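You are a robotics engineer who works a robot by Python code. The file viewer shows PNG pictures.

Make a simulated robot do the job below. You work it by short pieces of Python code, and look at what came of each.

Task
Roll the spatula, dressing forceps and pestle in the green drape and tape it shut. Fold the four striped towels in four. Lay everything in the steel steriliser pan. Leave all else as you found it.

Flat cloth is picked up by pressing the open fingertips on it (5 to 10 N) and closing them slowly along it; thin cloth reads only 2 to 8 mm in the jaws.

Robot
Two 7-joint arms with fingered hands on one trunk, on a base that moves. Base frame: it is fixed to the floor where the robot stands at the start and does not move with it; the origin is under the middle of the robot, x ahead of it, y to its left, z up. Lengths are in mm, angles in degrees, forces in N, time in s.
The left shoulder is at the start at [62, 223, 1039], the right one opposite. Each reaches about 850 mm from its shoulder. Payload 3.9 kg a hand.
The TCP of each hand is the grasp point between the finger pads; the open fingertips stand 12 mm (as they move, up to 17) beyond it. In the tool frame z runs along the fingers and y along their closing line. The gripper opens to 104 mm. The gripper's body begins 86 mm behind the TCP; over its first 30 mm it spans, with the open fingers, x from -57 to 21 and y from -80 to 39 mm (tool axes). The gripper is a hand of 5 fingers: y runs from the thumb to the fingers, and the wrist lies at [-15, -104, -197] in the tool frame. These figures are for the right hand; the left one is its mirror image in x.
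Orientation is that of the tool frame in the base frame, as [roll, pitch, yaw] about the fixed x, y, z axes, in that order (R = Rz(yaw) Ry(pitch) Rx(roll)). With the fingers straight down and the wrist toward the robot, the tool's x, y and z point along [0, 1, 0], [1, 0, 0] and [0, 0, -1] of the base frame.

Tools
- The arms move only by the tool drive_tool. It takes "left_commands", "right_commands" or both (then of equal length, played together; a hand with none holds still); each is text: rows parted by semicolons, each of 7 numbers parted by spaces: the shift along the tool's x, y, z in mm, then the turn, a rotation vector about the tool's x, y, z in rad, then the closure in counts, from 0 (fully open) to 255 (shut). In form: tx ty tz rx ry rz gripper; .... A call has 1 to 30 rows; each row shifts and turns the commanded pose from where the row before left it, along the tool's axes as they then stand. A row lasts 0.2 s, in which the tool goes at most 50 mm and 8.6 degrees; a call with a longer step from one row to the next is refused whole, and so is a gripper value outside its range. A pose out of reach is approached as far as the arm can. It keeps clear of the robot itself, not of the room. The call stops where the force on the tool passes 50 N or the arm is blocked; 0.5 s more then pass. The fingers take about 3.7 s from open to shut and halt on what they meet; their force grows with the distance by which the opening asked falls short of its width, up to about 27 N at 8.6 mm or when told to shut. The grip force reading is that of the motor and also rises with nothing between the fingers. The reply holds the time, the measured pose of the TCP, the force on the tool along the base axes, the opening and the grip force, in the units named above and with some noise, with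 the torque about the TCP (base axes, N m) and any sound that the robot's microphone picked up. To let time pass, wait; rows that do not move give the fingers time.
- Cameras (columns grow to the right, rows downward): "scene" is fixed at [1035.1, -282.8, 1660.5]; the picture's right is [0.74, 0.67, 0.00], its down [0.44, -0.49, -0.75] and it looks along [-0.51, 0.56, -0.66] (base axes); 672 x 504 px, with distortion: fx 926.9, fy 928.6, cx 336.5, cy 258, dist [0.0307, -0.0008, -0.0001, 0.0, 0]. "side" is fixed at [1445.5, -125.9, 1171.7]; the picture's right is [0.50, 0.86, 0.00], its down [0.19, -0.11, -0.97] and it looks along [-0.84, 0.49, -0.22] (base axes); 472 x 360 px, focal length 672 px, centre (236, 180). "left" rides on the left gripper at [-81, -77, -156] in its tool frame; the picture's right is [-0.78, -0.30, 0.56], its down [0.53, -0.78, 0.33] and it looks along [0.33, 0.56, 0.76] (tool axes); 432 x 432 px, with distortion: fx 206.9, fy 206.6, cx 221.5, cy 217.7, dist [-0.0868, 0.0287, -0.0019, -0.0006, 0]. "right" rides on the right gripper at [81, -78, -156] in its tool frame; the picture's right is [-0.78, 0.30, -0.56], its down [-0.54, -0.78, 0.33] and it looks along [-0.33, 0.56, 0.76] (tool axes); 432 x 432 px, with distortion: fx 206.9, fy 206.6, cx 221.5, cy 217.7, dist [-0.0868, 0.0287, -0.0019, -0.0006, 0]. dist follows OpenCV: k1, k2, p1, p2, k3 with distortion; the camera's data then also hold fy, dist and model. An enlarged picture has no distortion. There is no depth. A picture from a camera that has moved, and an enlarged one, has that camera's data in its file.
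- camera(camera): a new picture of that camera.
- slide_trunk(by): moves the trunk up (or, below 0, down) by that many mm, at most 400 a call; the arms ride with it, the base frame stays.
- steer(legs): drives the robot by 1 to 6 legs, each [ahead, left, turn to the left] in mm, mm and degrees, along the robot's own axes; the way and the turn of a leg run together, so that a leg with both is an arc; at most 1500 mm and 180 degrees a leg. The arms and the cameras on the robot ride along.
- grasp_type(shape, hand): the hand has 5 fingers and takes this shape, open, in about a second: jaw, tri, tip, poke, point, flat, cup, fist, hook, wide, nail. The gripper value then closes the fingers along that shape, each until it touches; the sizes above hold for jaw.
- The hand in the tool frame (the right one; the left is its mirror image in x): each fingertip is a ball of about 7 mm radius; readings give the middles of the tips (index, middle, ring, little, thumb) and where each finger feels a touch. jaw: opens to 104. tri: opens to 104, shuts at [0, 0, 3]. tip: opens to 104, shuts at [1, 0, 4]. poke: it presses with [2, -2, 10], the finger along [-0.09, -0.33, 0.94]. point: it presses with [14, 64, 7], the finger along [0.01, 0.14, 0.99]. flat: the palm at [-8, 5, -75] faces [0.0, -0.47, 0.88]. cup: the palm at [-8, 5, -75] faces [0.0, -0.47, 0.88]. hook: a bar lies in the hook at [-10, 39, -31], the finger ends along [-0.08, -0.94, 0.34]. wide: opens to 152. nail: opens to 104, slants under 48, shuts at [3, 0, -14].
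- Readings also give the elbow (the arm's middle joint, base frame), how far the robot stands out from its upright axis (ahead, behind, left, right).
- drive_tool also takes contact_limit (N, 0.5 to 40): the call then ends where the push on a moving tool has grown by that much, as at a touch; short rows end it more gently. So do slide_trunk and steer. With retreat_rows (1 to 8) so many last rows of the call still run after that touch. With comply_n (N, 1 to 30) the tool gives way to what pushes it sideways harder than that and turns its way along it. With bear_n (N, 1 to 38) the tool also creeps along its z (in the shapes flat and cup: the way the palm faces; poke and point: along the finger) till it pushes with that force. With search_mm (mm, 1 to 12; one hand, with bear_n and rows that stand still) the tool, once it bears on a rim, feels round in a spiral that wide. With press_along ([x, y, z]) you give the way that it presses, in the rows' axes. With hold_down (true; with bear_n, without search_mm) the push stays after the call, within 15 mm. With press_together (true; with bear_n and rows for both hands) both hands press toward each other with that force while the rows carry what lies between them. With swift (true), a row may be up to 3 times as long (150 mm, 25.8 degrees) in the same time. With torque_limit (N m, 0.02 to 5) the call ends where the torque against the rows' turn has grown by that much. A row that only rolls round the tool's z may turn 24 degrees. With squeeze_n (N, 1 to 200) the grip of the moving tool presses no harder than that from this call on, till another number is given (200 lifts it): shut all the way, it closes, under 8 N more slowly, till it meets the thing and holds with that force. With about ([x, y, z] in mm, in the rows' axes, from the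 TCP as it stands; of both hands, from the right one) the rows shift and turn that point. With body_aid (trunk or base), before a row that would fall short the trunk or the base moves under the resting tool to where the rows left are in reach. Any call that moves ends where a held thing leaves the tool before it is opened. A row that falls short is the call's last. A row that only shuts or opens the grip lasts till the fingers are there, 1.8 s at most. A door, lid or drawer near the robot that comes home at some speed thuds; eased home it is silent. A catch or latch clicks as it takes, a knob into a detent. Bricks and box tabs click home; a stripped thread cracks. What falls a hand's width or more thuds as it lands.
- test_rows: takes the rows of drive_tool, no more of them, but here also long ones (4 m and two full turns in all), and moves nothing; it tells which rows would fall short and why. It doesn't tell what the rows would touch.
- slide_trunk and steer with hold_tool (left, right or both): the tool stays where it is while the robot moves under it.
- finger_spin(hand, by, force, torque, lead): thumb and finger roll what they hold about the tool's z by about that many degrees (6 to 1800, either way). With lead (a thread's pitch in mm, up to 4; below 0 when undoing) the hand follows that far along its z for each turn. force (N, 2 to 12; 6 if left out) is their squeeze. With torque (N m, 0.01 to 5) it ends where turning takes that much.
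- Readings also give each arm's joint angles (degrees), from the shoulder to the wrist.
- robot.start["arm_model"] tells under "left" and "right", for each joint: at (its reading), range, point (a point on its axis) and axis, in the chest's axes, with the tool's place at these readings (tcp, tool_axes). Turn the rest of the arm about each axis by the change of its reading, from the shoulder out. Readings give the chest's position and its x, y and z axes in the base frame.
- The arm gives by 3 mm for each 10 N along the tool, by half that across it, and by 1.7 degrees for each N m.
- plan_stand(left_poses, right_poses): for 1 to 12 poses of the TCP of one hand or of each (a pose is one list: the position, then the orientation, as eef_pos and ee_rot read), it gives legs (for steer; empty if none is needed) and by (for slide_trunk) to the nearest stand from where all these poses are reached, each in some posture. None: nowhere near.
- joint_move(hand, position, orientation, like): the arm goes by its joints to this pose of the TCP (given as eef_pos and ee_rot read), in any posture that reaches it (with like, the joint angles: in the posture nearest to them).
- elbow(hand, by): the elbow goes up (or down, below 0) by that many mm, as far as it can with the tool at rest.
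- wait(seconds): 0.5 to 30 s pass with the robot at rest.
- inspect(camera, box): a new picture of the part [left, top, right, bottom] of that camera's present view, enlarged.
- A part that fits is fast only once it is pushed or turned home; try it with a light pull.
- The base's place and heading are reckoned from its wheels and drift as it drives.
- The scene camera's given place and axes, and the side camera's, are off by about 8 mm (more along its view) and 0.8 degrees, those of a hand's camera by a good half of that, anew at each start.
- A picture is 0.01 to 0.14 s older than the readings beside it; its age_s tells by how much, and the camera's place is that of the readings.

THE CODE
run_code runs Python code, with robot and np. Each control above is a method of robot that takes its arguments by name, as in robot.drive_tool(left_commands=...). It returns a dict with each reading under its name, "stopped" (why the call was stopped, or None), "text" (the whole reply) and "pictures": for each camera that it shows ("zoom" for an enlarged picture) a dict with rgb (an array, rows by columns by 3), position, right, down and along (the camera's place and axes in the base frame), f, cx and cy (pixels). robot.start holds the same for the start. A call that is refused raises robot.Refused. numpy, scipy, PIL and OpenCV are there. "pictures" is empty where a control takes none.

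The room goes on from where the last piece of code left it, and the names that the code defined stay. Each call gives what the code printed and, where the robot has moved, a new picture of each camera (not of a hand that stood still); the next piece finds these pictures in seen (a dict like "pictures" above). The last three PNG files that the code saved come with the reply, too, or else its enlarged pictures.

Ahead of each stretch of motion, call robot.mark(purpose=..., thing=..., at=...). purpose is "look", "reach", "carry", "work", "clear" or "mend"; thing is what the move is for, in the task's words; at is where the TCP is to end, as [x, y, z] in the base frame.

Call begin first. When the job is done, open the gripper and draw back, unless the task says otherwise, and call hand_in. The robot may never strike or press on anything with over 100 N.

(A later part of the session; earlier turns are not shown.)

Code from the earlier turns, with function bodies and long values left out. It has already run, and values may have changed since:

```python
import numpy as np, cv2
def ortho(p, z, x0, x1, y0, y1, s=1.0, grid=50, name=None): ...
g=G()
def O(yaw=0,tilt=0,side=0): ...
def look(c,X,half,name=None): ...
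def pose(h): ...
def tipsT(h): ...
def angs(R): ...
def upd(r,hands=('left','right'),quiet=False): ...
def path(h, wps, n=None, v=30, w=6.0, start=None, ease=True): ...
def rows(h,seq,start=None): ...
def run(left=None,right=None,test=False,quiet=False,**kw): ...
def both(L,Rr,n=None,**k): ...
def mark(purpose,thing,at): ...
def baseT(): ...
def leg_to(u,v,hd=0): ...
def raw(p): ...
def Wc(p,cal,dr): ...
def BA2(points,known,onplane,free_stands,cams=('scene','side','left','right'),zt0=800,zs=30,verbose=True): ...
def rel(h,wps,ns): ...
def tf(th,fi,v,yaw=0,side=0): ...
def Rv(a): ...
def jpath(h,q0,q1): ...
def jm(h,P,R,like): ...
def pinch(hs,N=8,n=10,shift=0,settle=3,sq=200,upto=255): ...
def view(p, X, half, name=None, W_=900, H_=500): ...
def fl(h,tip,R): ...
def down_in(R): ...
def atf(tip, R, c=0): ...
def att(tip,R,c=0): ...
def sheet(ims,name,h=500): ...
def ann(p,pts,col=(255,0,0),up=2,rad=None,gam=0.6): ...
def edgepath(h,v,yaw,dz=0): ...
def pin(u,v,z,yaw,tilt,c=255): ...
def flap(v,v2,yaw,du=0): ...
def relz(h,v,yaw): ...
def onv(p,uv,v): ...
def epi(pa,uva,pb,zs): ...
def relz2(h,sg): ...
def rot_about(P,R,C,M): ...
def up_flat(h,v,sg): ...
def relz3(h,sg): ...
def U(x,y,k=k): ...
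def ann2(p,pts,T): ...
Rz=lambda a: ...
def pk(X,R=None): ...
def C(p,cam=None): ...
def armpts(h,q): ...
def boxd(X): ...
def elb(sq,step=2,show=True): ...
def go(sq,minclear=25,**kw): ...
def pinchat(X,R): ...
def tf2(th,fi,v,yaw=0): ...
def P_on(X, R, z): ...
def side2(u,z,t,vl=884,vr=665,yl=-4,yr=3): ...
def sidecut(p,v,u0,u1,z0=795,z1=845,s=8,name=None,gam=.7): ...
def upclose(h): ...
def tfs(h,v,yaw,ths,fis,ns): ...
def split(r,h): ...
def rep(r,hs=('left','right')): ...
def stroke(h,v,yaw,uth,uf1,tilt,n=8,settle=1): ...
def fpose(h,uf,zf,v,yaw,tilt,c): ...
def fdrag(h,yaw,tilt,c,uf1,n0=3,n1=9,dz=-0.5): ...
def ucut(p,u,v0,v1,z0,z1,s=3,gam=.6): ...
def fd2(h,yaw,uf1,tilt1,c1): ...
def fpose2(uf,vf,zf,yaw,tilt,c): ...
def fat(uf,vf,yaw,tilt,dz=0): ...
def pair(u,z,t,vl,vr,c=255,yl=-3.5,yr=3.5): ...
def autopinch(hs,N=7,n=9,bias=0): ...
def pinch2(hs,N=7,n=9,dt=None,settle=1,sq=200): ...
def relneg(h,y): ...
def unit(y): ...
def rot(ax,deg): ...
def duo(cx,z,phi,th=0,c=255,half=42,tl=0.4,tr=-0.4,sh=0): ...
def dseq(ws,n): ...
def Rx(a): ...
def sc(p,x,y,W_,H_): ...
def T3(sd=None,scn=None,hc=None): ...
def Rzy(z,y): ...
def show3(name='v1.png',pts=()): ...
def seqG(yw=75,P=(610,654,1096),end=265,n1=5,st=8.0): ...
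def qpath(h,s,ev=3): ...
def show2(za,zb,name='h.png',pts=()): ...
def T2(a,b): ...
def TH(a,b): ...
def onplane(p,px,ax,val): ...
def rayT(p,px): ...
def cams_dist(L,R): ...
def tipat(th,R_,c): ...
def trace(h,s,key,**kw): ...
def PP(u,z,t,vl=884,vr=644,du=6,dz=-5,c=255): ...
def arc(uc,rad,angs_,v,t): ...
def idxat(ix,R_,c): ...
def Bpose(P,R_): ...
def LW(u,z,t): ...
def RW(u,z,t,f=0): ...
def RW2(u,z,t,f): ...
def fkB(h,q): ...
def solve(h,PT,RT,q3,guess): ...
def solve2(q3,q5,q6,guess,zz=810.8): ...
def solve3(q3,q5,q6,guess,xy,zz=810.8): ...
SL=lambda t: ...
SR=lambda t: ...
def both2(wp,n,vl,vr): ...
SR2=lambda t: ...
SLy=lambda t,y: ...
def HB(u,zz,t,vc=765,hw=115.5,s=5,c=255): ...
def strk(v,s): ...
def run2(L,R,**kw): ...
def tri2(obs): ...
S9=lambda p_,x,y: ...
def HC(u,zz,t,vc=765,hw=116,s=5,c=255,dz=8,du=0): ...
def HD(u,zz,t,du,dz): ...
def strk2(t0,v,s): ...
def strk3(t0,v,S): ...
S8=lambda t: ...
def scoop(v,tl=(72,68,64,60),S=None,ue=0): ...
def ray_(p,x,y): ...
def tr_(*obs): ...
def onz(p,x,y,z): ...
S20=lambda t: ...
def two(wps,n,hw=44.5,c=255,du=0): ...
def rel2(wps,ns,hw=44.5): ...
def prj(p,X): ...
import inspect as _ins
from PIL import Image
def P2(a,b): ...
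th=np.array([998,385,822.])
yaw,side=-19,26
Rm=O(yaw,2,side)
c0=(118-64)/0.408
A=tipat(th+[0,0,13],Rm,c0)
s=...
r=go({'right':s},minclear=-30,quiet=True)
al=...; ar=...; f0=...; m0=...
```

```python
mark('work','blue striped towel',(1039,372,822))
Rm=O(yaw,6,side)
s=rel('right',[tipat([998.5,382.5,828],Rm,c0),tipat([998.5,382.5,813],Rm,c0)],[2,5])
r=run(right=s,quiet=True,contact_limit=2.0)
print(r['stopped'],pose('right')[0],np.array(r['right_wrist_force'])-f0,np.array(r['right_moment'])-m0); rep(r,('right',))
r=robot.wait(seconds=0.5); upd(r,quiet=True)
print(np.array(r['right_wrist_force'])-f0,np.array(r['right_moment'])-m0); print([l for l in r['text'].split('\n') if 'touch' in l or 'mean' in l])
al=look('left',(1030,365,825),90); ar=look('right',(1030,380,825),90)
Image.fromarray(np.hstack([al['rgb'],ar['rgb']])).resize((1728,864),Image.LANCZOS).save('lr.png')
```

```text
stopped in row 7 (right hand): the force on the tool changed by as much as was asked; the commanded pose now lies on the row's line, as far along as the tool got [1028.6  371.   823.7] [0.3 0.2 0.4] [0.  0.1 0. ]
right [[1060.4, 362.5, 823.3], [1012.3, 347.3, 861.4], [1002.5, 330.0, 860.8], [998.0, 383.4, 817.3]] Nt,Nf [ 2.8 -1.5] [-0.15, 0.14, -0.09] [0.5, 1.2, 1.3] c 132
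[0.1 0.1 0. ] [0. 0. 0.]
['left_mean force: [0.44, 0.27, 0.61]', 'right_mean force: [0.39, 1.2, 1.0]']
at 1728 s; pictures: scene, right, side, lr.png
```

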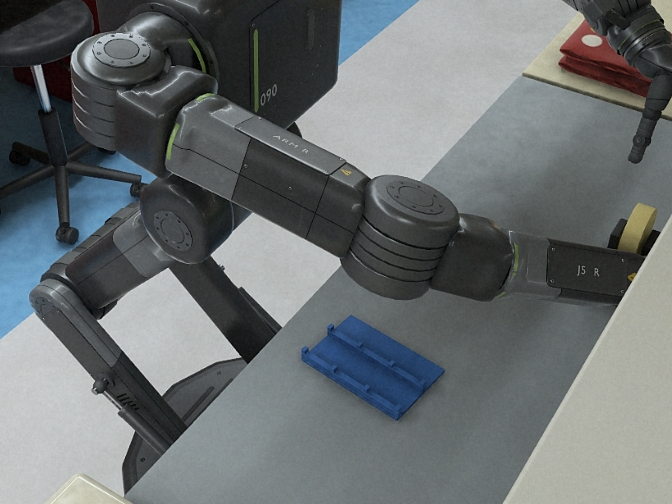

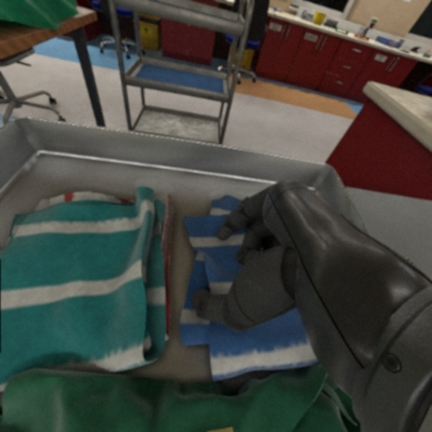

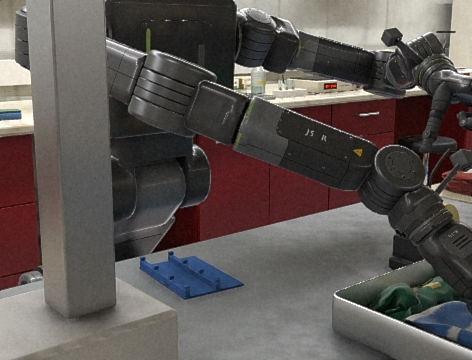

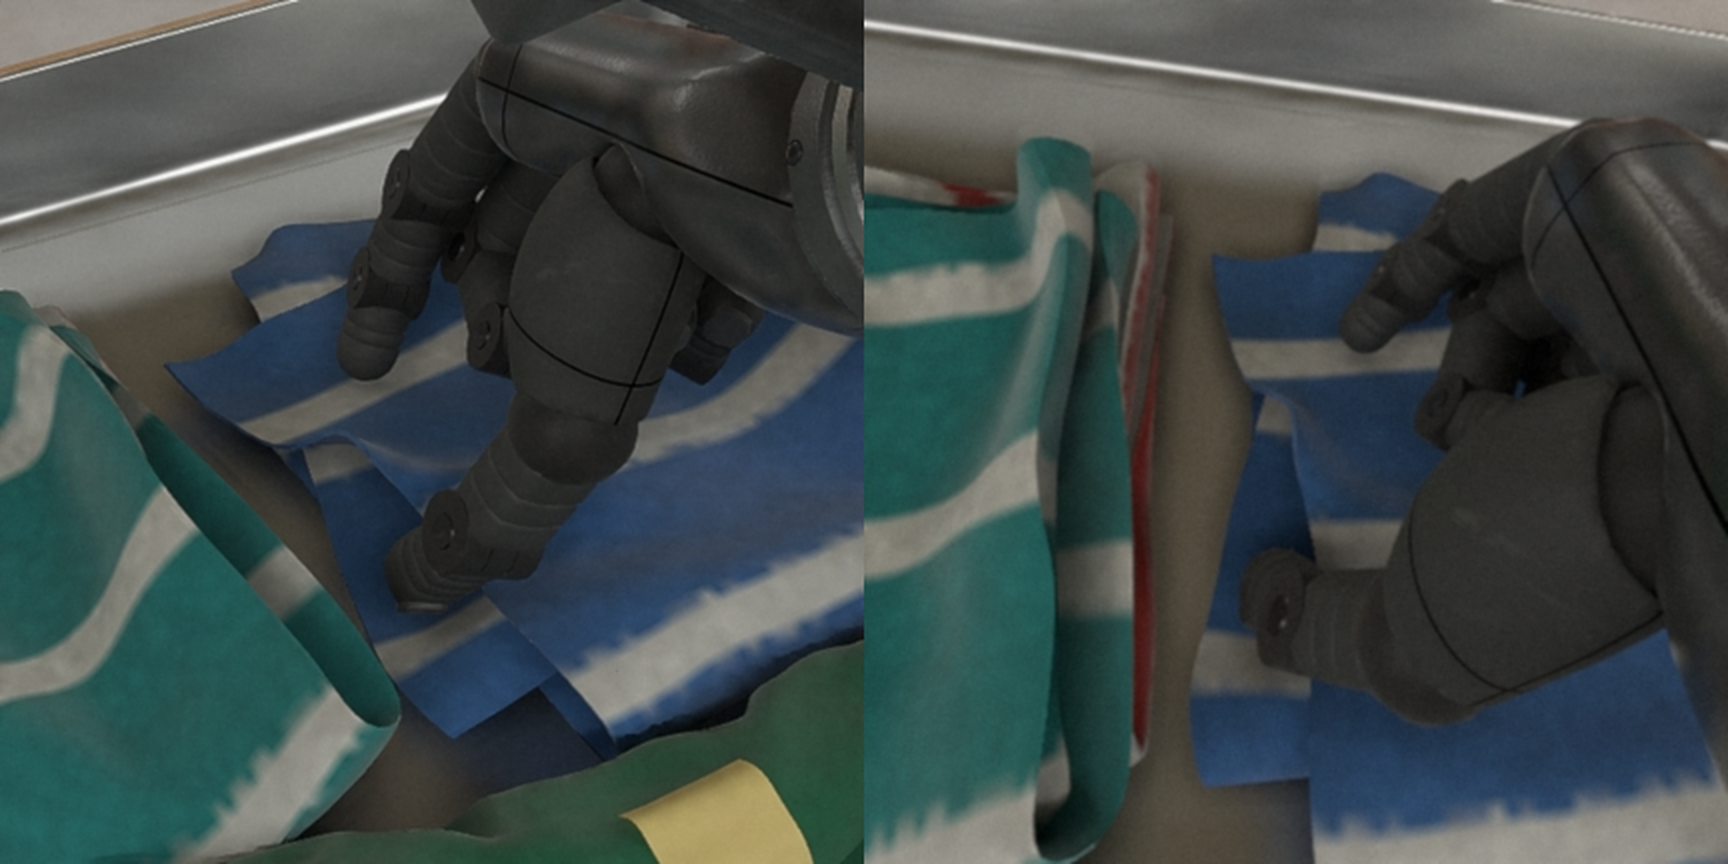

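```python
print([l for l in r['text'].split('\n') if 'moment' in l or 'feel' in l]); 
P,_=pose('right')
s=rel('right',[(P+[0,0,-2],Rm,c0),(P+[0,0,-2],Rm,c0)],[1,3])
r=run(right=s,quiet=True)
print(r['stopped'],pose('right')[0],np.array(r['right_wrist_force'])-f0,r['right_moment'],m0); rep(r,('right',))
print([l for l in r['text'].split('\n') if 'touch' in l or 'mean' in l or 'feel' in l])
```

```text
['left_moment: [0.02, 0.1, -0.06]', 'right_moment: [-0.14, 0.1, -0.09]']
None [1028.   370.6  822.3] [0.4 0.2 1.9] [-0.12, 0.15, -0.1] [-0.2  0.1 -0.1]
right [[1059.7, 362.1, 821.9], [1011.6, 346.9, 860.0], [1001.8, 329.6, 859.4], [997.3, 383.0, 815.9]] Nt,Nf [ 3.6 -0.7] [-0.12, 0.15, -0.1] [0.6, 1.2, 2.8] c 132
['left_mean force: [0.45, 0.26, 0.62]', 'right_mean force: [0.52, 1.15, 2.87]']
at 1731 s; pictures: scene, side
```

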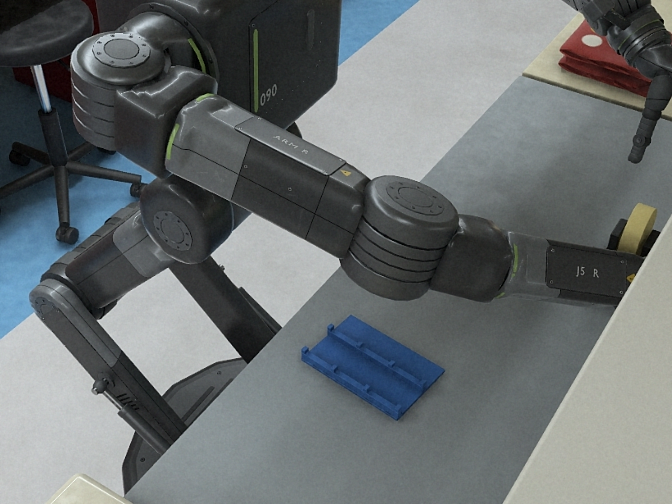

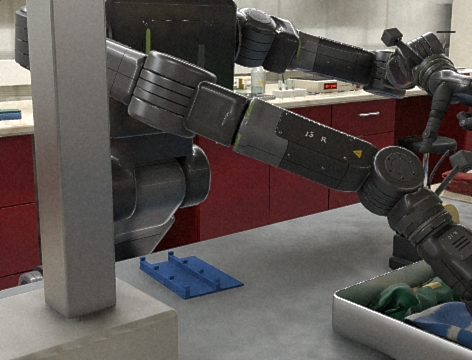

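```python
Pc=P+[0,0,-2]; thc=Pc+Rm@np.array([0,-32,3.]); print(thc)
s=[tipat(thc,O(yaw,4.8,side),c0)]*2
for i in range(1,8):
    sp=64+20*i/7; t_=4.8+(3.2-4.8)*i/7
    s.append(tipat(thc,O(yaw,t_,side),(118-sp)/0.408))
s+=[s[-1]]*2
r=run(right=s,quiet=True)
print(r['stopped'],pose('right')[0],np.array(r['right_wrist_force'])-f0,r['right_moment'],m0); rep(r,('right',))
al=look('left',(1030,365,825),90); ar=look('right',(1030,380,825),90)
Image.fromarray(np.hstack([al['rgb'],ar['rgb']])).resize((1728,864),Image.LANCZOS).save('lr.png')
```

```text
[999.3 382.3 816. ]
None [1038.9  367.4  821. ] [ 0.1 -0.3  0.5] [-0.11, 0.1, -0.07] [-0.2  0.1 -0.1]
right [[1070.6, 359.7, 820.1], [1022.9, 341.0, 862.3], [1013.8, 325.2, 861.7], [1003.1, 382.1, 816.6]] Nt,Nf [ 2.  -0.2] [-0.11, 0.1, -0.07] [0.3, 0.7, 1.4] c 83
at 1737 s; pictures: scene, right, side, lr.png
```

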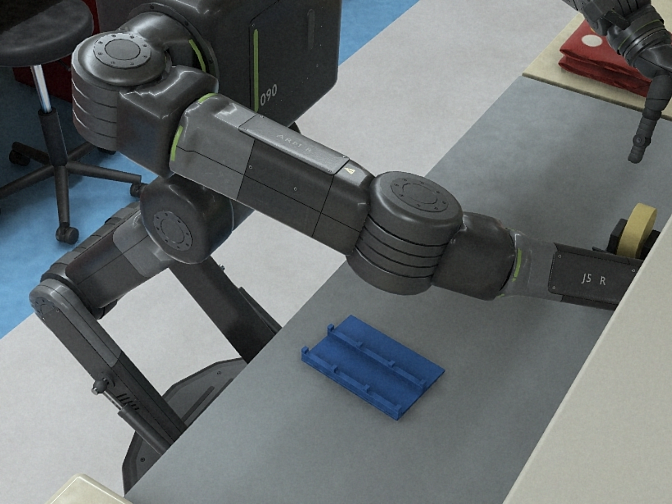

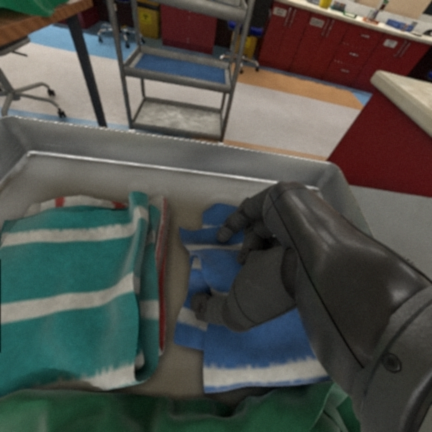

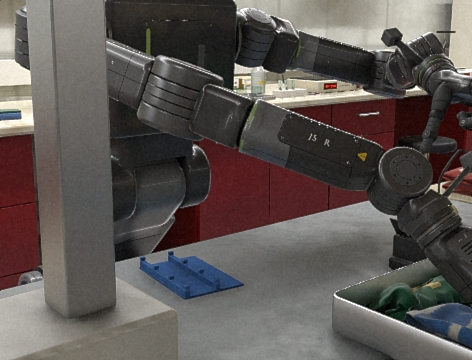

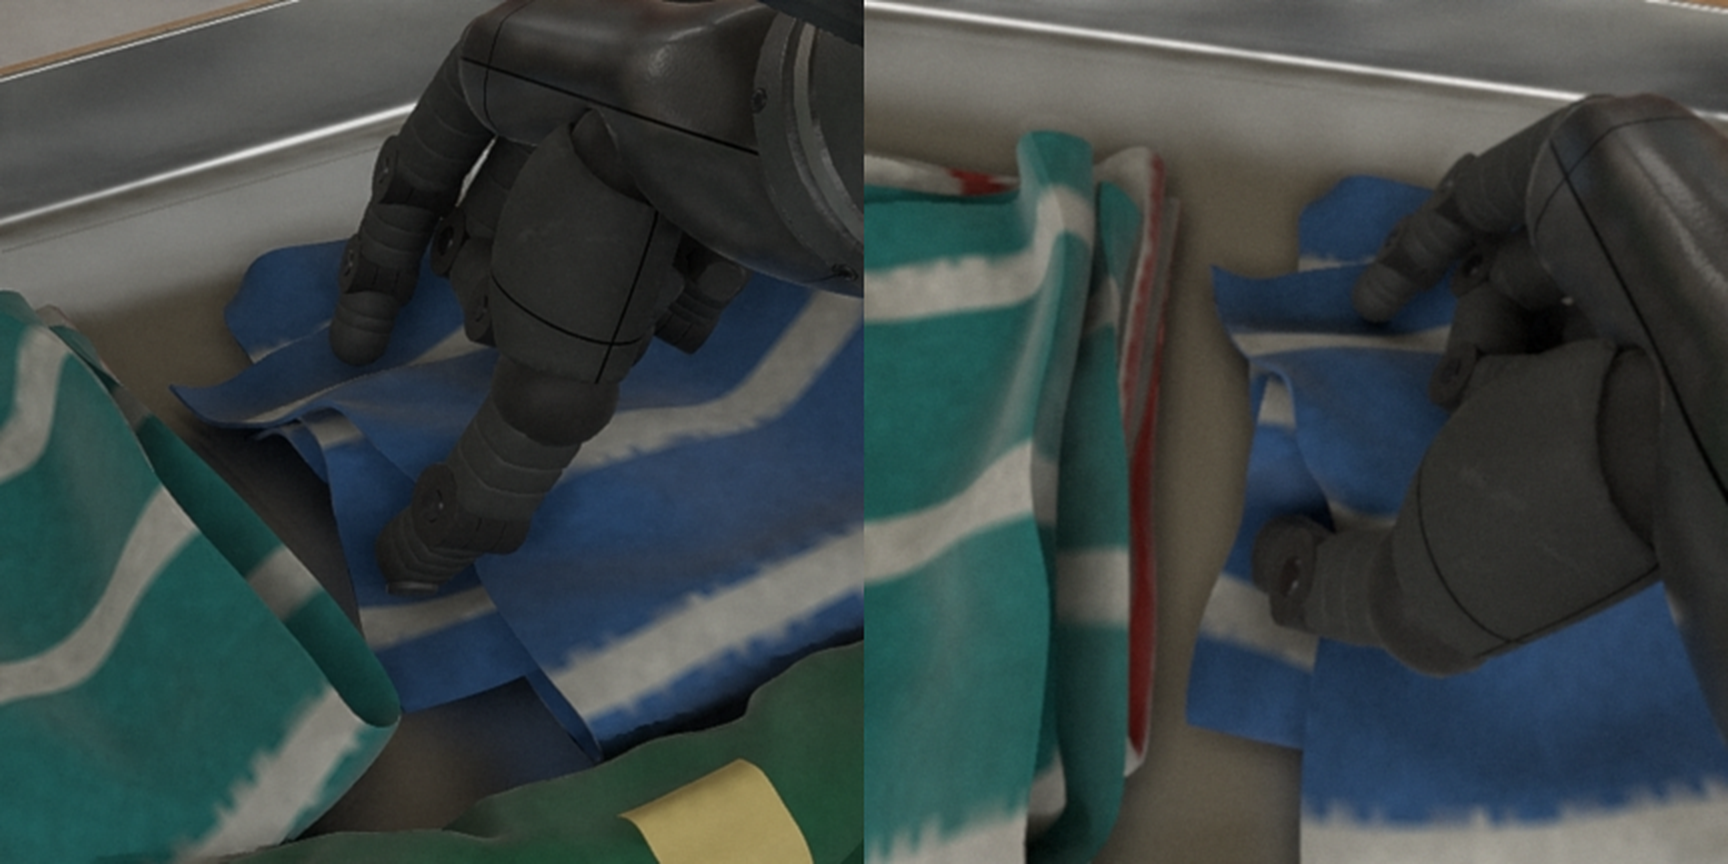

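```python
print(r['right_opening'],r['right_finger_force'],r['right_fingertips'])
print('L1 corner',P2((170,387),(1214,266)))
print('L2 corner',P2((226,320),(1300,215)))
print('L2 kink',P2((270,250),(1350,177)))
print('L2 stripe3',P2((250,352),(1298,262)))
print('L2 stripe2',P2((305,420),(1265,395)))
print('L1 crest',P2((330,408),(1275,368)))
r2=robot.wait(seconds=0.5); upd(r2,quiet=True); print(r2['right_opening'],r2['right_finger_force'],r2['right_fingertips'])
z1=look('left',(1055,380,820),50); z2=look('right',(1060,380,820),50)
Image.fromarray(np.hstack([z1['rgb'],z2['rgb']])).resize((1728,864),Image.LANCZOS).save('a.png')
```

```text
57.3 2.8 [[1.5, 32.4, 3.9], [-9.0, -3.9, -50.6], [-25.3, -7.4, -58.1], [-35.8, -7.7, -64.3], [1.1, -38.8, 2.8]]
L1 corner (array([1076.,  402.,  814.]), np.float64(1.3))
L2 corner (array([1096.,  379.,  812.]), np.float64(0.8))
L2 kink (array([1097.,  367.,  828.]), np.float64(0.3))
L2 stripe3 (array([1079.,  381.,  814.]), np.float64(1.5))
L2 stripe2 (array([1032.,  390.,  834.]), np.float64(1.8))
L1 crest (array([1036.,  385.,  834.]), np.float64(1.4))
49.8 0.3 [[0.4, 30.7, 3.9], [-8.9, -4.1, -48.2], [-24.9, -7.5, -56.5], [-35.8, -8.1, -63.3], [0.4, -34.8, 2.5]]
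at 1740 s; pictures: scene, side, a.png
```

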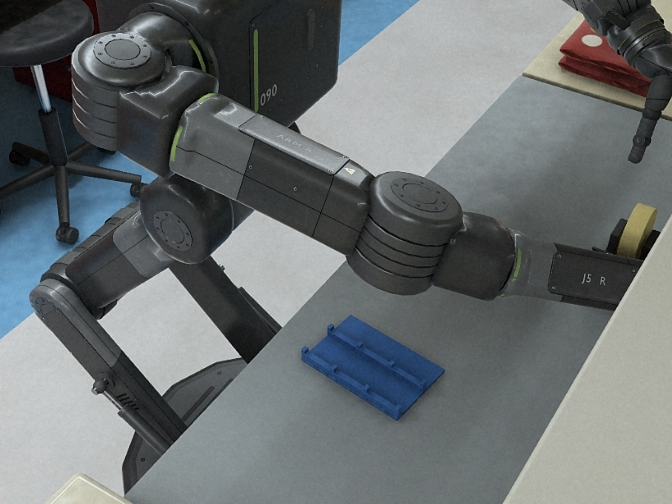

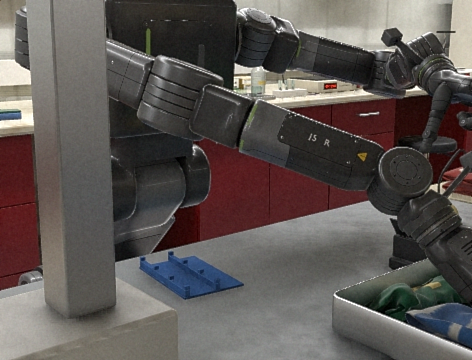

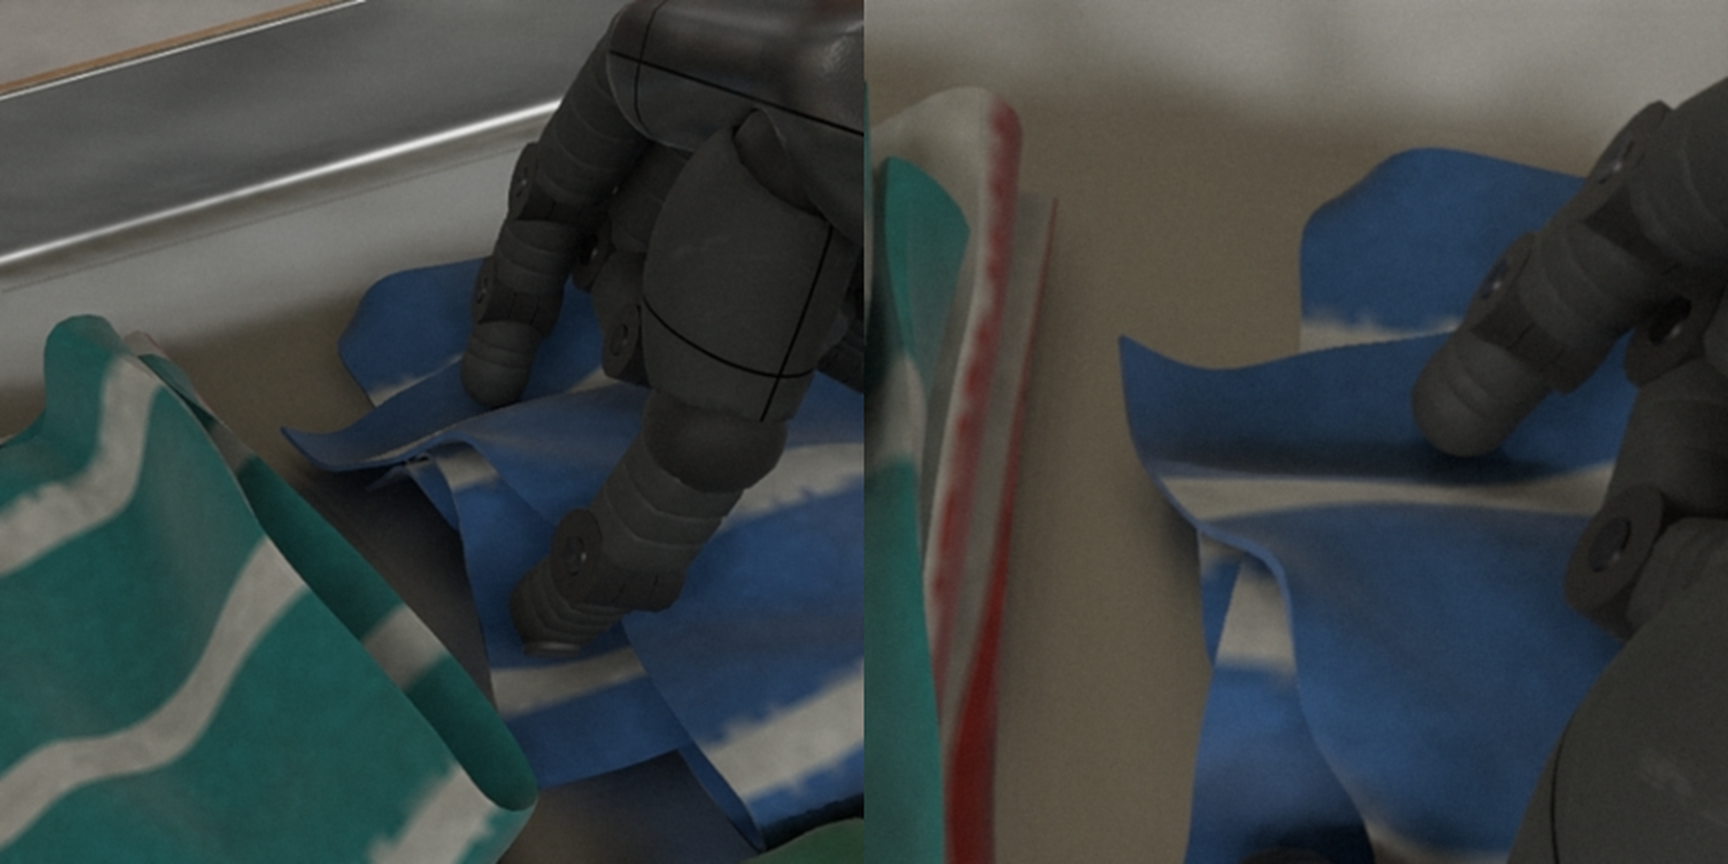

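```python
print(r['text'][:1800]); print('-----'); print(r2['text'][:1200]); print(g.grip); print([round(x[2],1) for x in s]); print(rows('right',s))
```

```text
t: 1736.0
left_eef_pos: [749.4, 653.9, 1009.9]
left_ee_rot: [157.0, 30.1, 87.2]
left_wrist_force: [0.5, 0.2, 0.6]
left_mean force: [0.49, 0.22, 0.58]
left_moment: [0.04, 0.11, -0.06]
left_opening: 97.2
left_finger_force: 0.0
left_shape: tip
left_fingertips: [[0.0, 57.9, 2.1], [8.1, -3.9, -46.6], [25.8, -7.5, -54.8], [35.6, -8.9, -61.5], [-0.2, -58.9, 1.4]]
left_joint angles: [59.8, 63.4, -55.1, 116.1, 51.7, -40.4, 63.8]
left_elbow: [332.0, 913.0, 1076.0]
right_eef_pos: [962.0, 522.0, 821.0]
right_ee_rot: [176.1, -25.8, 81.7]
right_wrist_force: [0.3, 0.7, 1.4]
right_mean force: [0.16, 0.76, 1.85]
right_moment: [-0.11, 0.1, -0.07]
right_opening: 57.3
right_finger_force: 2.8
right_shape: tip
right_fingertips: [[1.5, 32.4, 3.9], [-9.0, -3.9, -50.6], [-25.3, -7.4, -58.1], [-35.8, -7.7, -64.3], [1.1, -38.8, 2.8]]
right_joint angles: [81.2, -1.8, -106.3, 35.1, 57.5, -33.7, 90.2]
right_elbow: [619.0, 247.0, 1082.0]
right joints allow a turn about the tool's z of: [20.0, -20.0]
trunk travel left (down, up): [-272.0, 120.0]
robot x, y, heading: [249.2, 386.9, 9.3]
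stands out: [780.0, 380.0, 590.0, 280.0]
chest position: [235.6, 384.0, 1156.7]
chest axes: [[0.9859, 0.1577, -0.055], [-0.1581, 0.9874, -0.0017], [0.054, 0.0104, 0.9985]]
stops so far: 1
-----
t: 1739.2
left_eef_pos: [749.4, 653.8, 1009.9]
left_ee_rot: [157.0, 30.1, 87.2]
left_wrist_force: [0.5, 0.1, 0.5]
left_mean force: [0.52, 0.19, 0.59]
left_moment: [0.03, 0.09, -0.04]
left_opening: 97.2
left_finger_force: 0.0
left_shape: tip
left_fingertips: [[0.0, 57.9, 2.1], [8.1, -3.9, -46.6], [25.8, -7.5, -54.8], [35.6, -8.9, -61.5], [-0.2, -58.9, 1.4]]
left_joint angles: [59.8, 63.4, -55.1, 116.1, 51.7, -40.4, 63.8]
left_elbow: [332.0, 913.0, 1076.0]
right_eef_pos: [961.6, 521.8, 820.9]
right_ee_rot: [176.1, -25.8, 81.7]
right_wrist_force: [0.4, 0.7, 2.0]
right_mean force: [0.44, 0.81, 1.99]
right_moment: [-0.11, 0.1, -0.07]
right_opening: 49.8
right_finger_force: 0.3
right_shape: tip
right_fingertips: [[0.4, 30.7, 3.9], [-8.9, -4.1, -48.2], [-24.9, -7.5, -56.5], [-35.8, -8.1, -63.3], [0.4, -34.8, 2.5]]
right_joint angles: [81.2, -1.6, -106.3, 35.4, 57.3, -33.8, 90.5]
right_elbow: [619.0, 246.0, 1082.0]
trunk travel left (down, up): [-272.0, 120.0]
robot x, y, heading: [249.2, 386.9, 9.3]
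stands out: [770.0, 380.0, 590.0, 280.0]
chest position: [235.6, 384.0, 1156.7]
chest axes: [[0.986, 0.1577, -0.0549], [-0.1581, 0.9874, -0.0017], [0.054, 0.0104, 0.9985]]
stops so far: 1
{'left': np.float64(0.0), 'right': 83.33333333333334}
[132.4, 132.4, 125.4, 118.3, 111.3, 104.3, 97.3, 90.3, 83.3, 83.3, 83.3]
0.55 -10.21 -0.91 -0.01947 0.00271 -0.01142 132; 0.00 0.00 0.00 0.00000 0.00000 0.00000 132; -0.06 1.44 0.12 0.00359 -0.00000 0.00175 125; -0.06 1.44 0.13 0.00359 -0.00000 0.00175 118; -0.06 1.44 0.13 0.00359 0.00000 0.00175 111; -0.07 1.44 0.14 0.00359 -0.00000 0.00175 104; -0.07 1.44 0.14 0.00359 0.00000 0.00175 97; -0.07 1.44 0.15 0.00359 -0.00000 0.00175 90; -0.07 1.44 0.15 0.00359 -0.00000 0.00175 83; 0.00 0.00 0.00 0.00000 0.00000 0.00000 83; 0.00 0.00 0.00 0.00000 0.00000 0.00000 83
at 1740 s; pictures: none, as the robot has not moved
```

```python
g.grip['right']=132.0
T_=tipsT('right'); ix=T_[0].copy(); print(T_[[0,4]])
def ixp(p,t_): 
    R_=O(yaw,t_,side); return (np.array(p,float)-R_@np.array([0.4,30.7,3.9]),R_,132)
s=rel('right',[ixp(ix+[0,0,-1.0],-1.5),ixp(ix+[13,-3,-1.3],-1.5)],[4,5])
r=go({'right':s},minclear=-30,quiet=True)
if r:
    print(r['stopped'],np.array(r['right_wrist_force'])-f0,r['right_moment'],r['right_opening']); rep(r,('right',))
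    al=look('left',(1030,365,825),90); ar=look('right',(1030,380,825),90)
    Image.fromarray(np.hstack([al['rgb'],ar['rgb']])).resize((1728,864),Image.LANCZOS).save('lr.png')
```

```text
[[1068.3  359.1  819.5]
 [1006.2  380.   816.7]]
right arm clearance 138 at row 0 [901. 309. 988.] | end elbow [ 643.  211. 1070.] q [ 76. -13. -68.   9.  51. -35.  56.] ikerr 2.0
None [-0.2 -0.2  1.2] [-0.12, 0.07, -0.06] 51.4
right [[1082.6, 355.4, 818.6], [1038.7, 338.1, 860.7], [1030.9, 322.4, 861.4], [1020.0, 378.1, 821.5]] Nt,Nf [1.6 0.5] [-0.12, 0.07, -0.06] [0.0, 0.8, 2.1] c 132
at 1746 s; pictures: scene, right, side, lr.png
```

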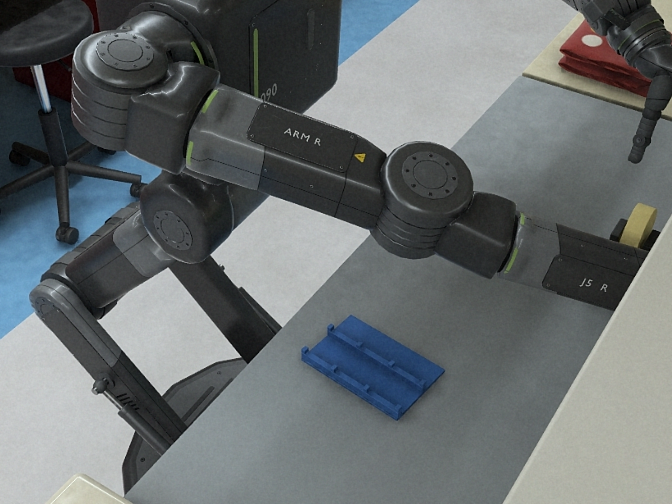

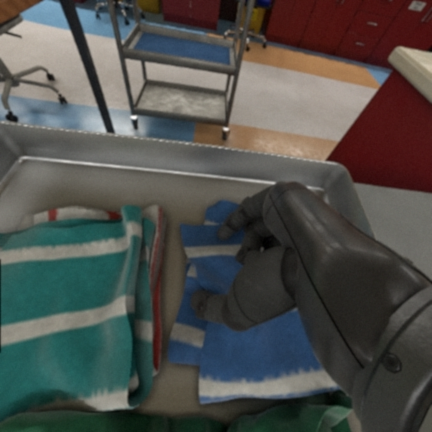

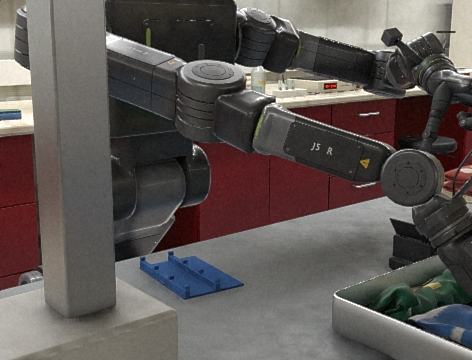

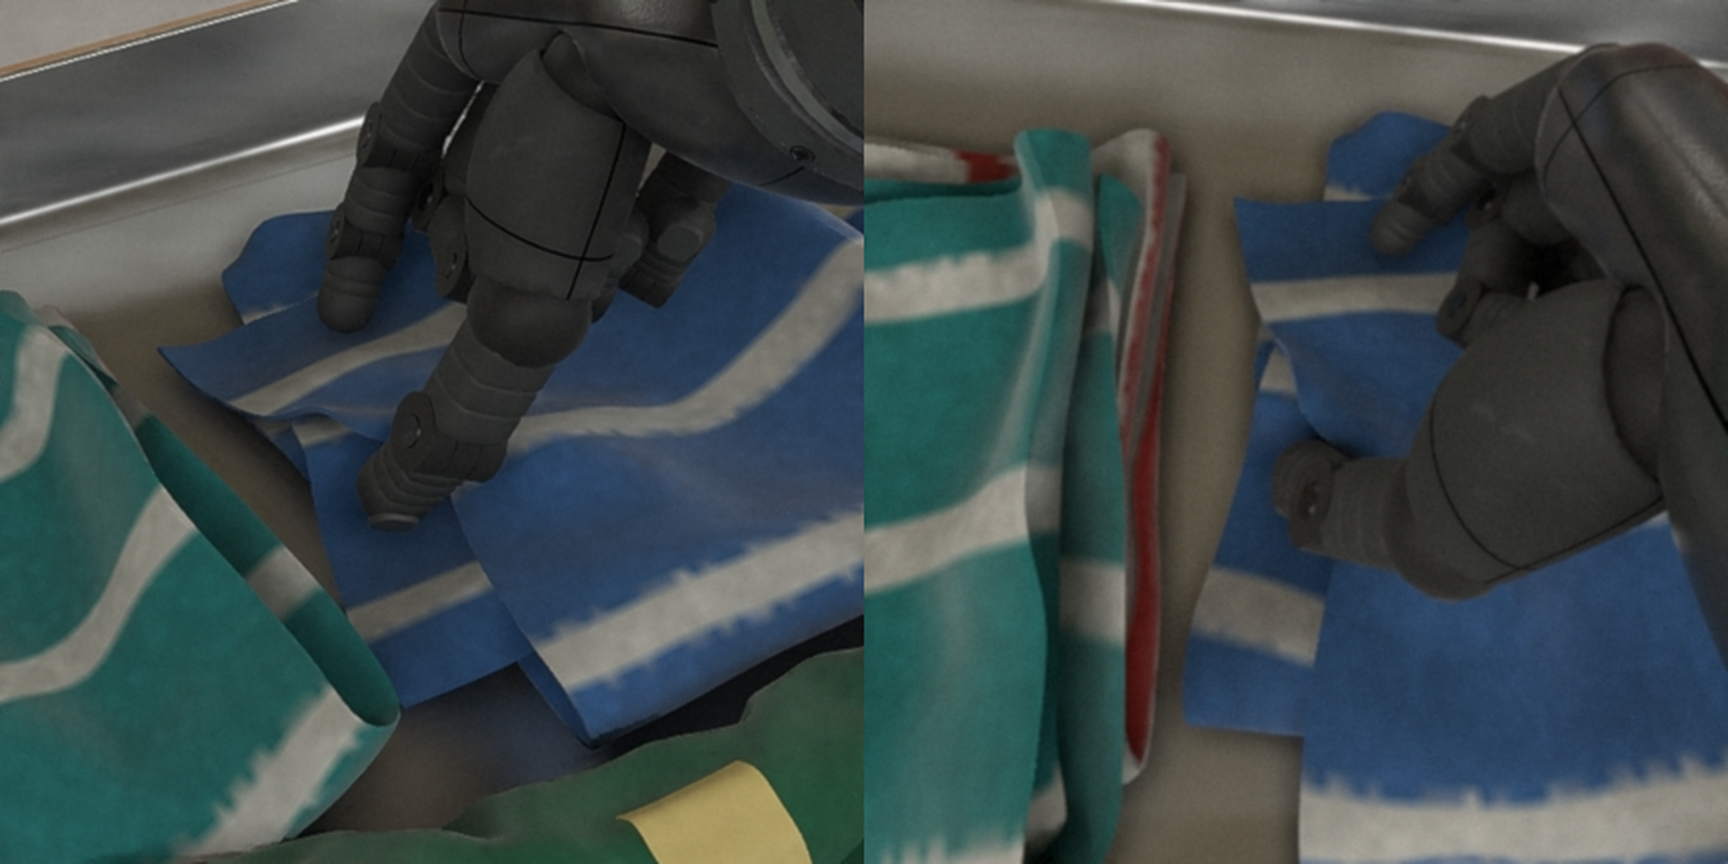

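```python
mark('clear','blue striped towel',(985,300,965))
P,R_=pose('right')
s=rel('right',[[(P+[-2,0,22],O(yaw,0,side),132),((1025,345,900),O(-14,4,28),70),((985,300,965),O(-6,6,30),0)]],[12])
r=go({'right':s},minclear=-30,quiet=True)
if r:
    print(r['stopped']); rep(r,('right',))
    al=look('left',(1020,400,825),210); ar=look('right',(1020,400,825),210)
    Image.fromarray(np.hstack([al['rgb'],ar['rgb']])).resize((1728,864),Image.LANCZOS).save('lr.png')
    o1=ortho(ar,820,860,1180,210,600,s=2.6,grid=50,name='o1.png')
    z1=look('left',(1030,315,825),110); z2=look('right',(1030,315,825),110)
    Image.fromarray(np.hstack([z1['rgb'],z2['rgb']])).resize((1728,864),Image.LANCZOS).save('a.png')
```

```text
right arm clearance 125 at row 11 [ 630.    3. 1063.] | end elbow [ 630.    3. 1063.] q [ 74.  24. -64.  76.  49. -54.  65.] ikerr 0.2
None
right [[1043.5, 294.1, 969.0], [975.1, 269.0, 999.8], [971.2, 252.0, 999.1], [926.7, 306.1, 957.5]] Nt,Nf [ 1.8 -0.9] [-0.18, 0.12, -0.07] [0.5, 1.0, 0.9] c 0
at 1753 s; pictures: scene, right, side, lr.png, o1.png, a.png
```

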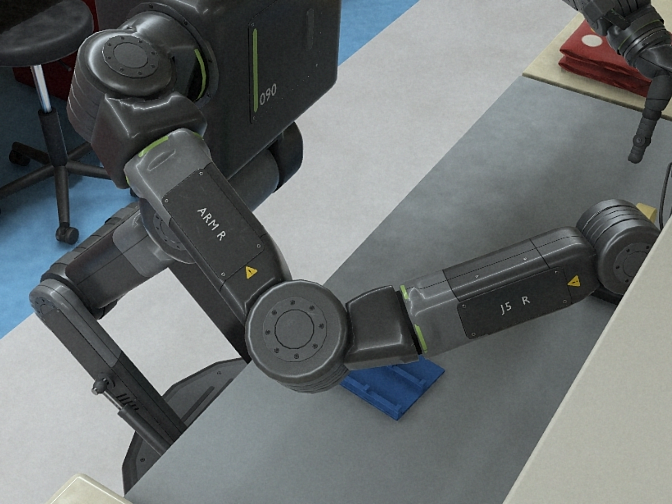

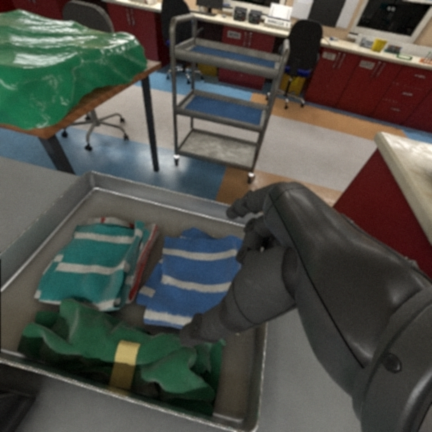

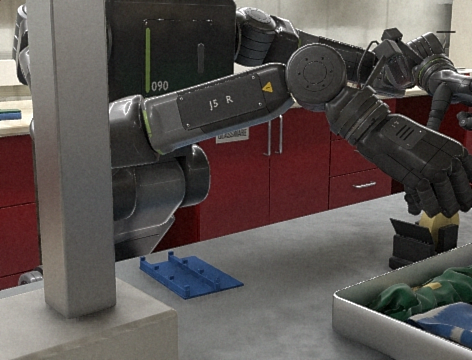

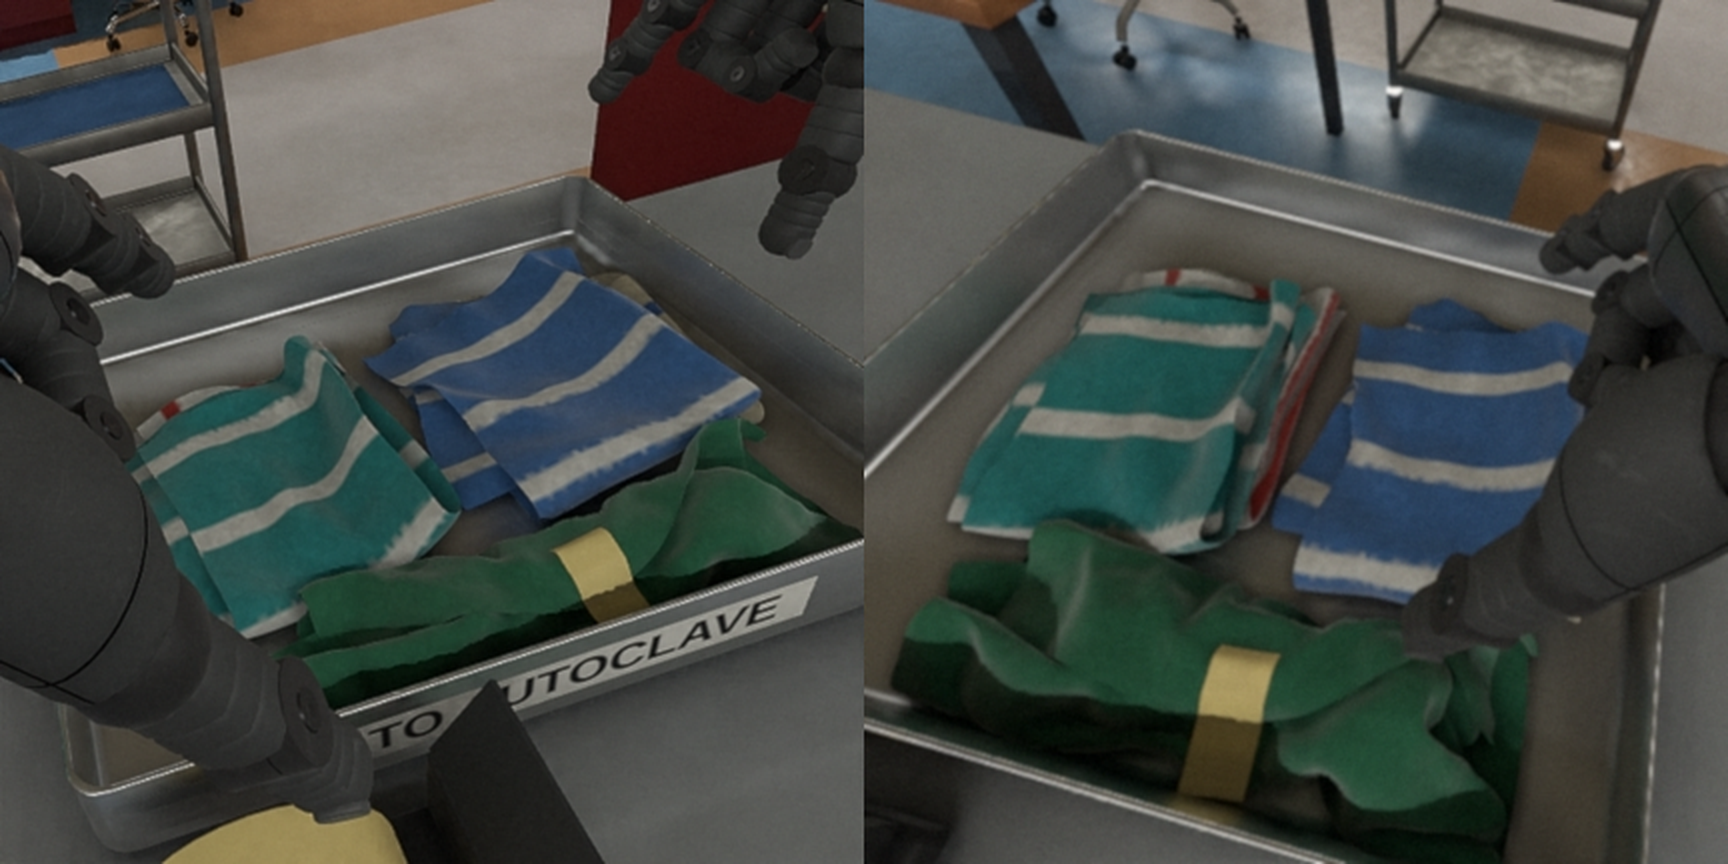

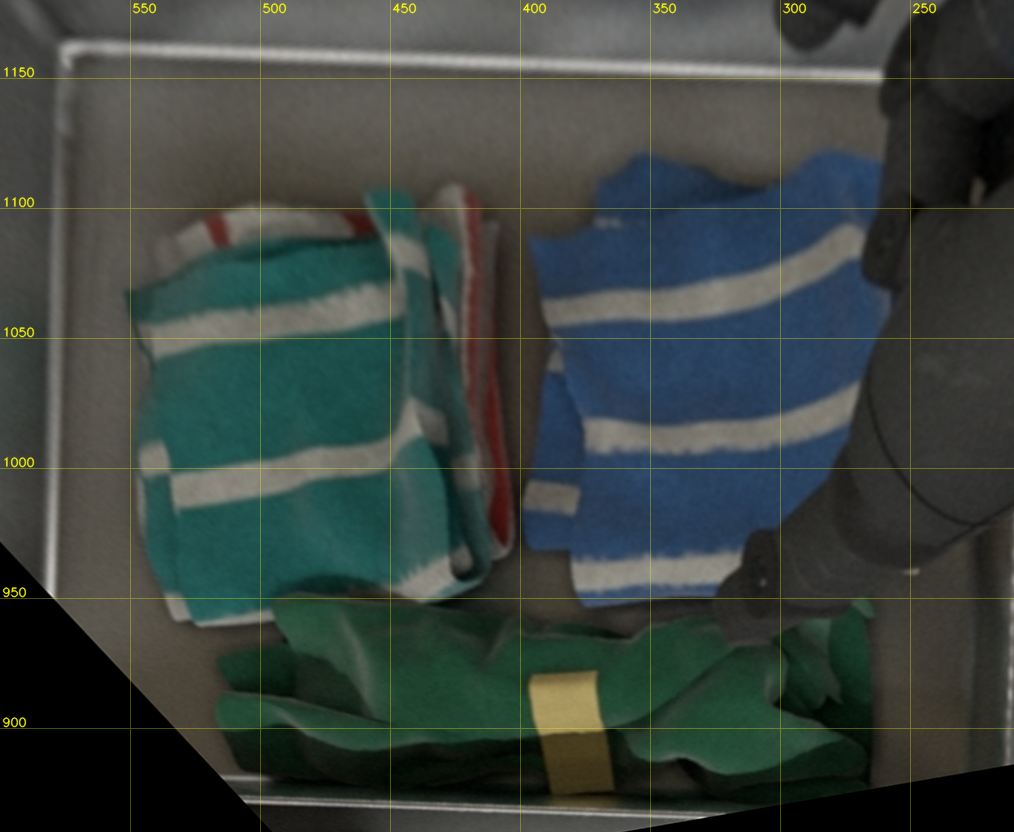

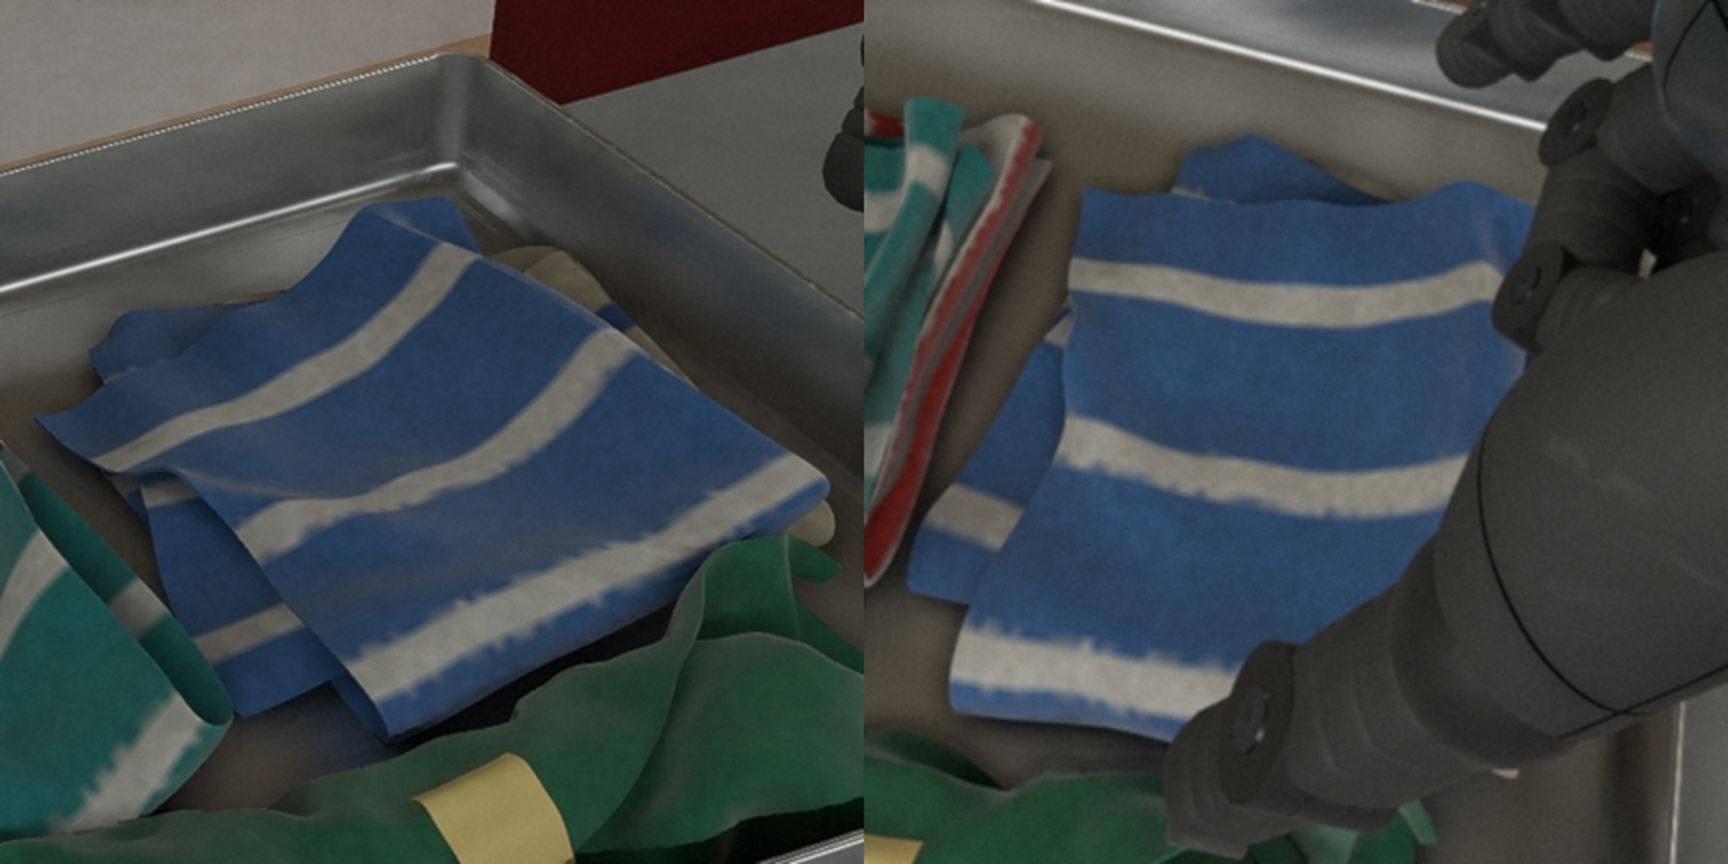

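```python
z1=look('right',(905,382,830),50); z2=look('left',(905,382,830),50)
Image.fromarray(np.hstack([z1['rgb'],z2['rgb']])).resize((1728,864),Image.LANCZOS).save('a.png')
z1=look('right',(1020,480,825),105); z2=look('right',(910,390,825),140)
Image.fromarray(np.hstack([z1['rgb'],z2['rgb']])).resize((1728,864),Image.LANCZOS).save('b.png')
zs=robot.inspect(camera='side',box=[332,240,472,360])['pictures']['zoom']
Image.fromarray(zs['rgb']).resize((1180,900),Image.LANCZOS).save('c.png')
```

```text
at 1757 s; pictures: a.png, b.png, c.png
```

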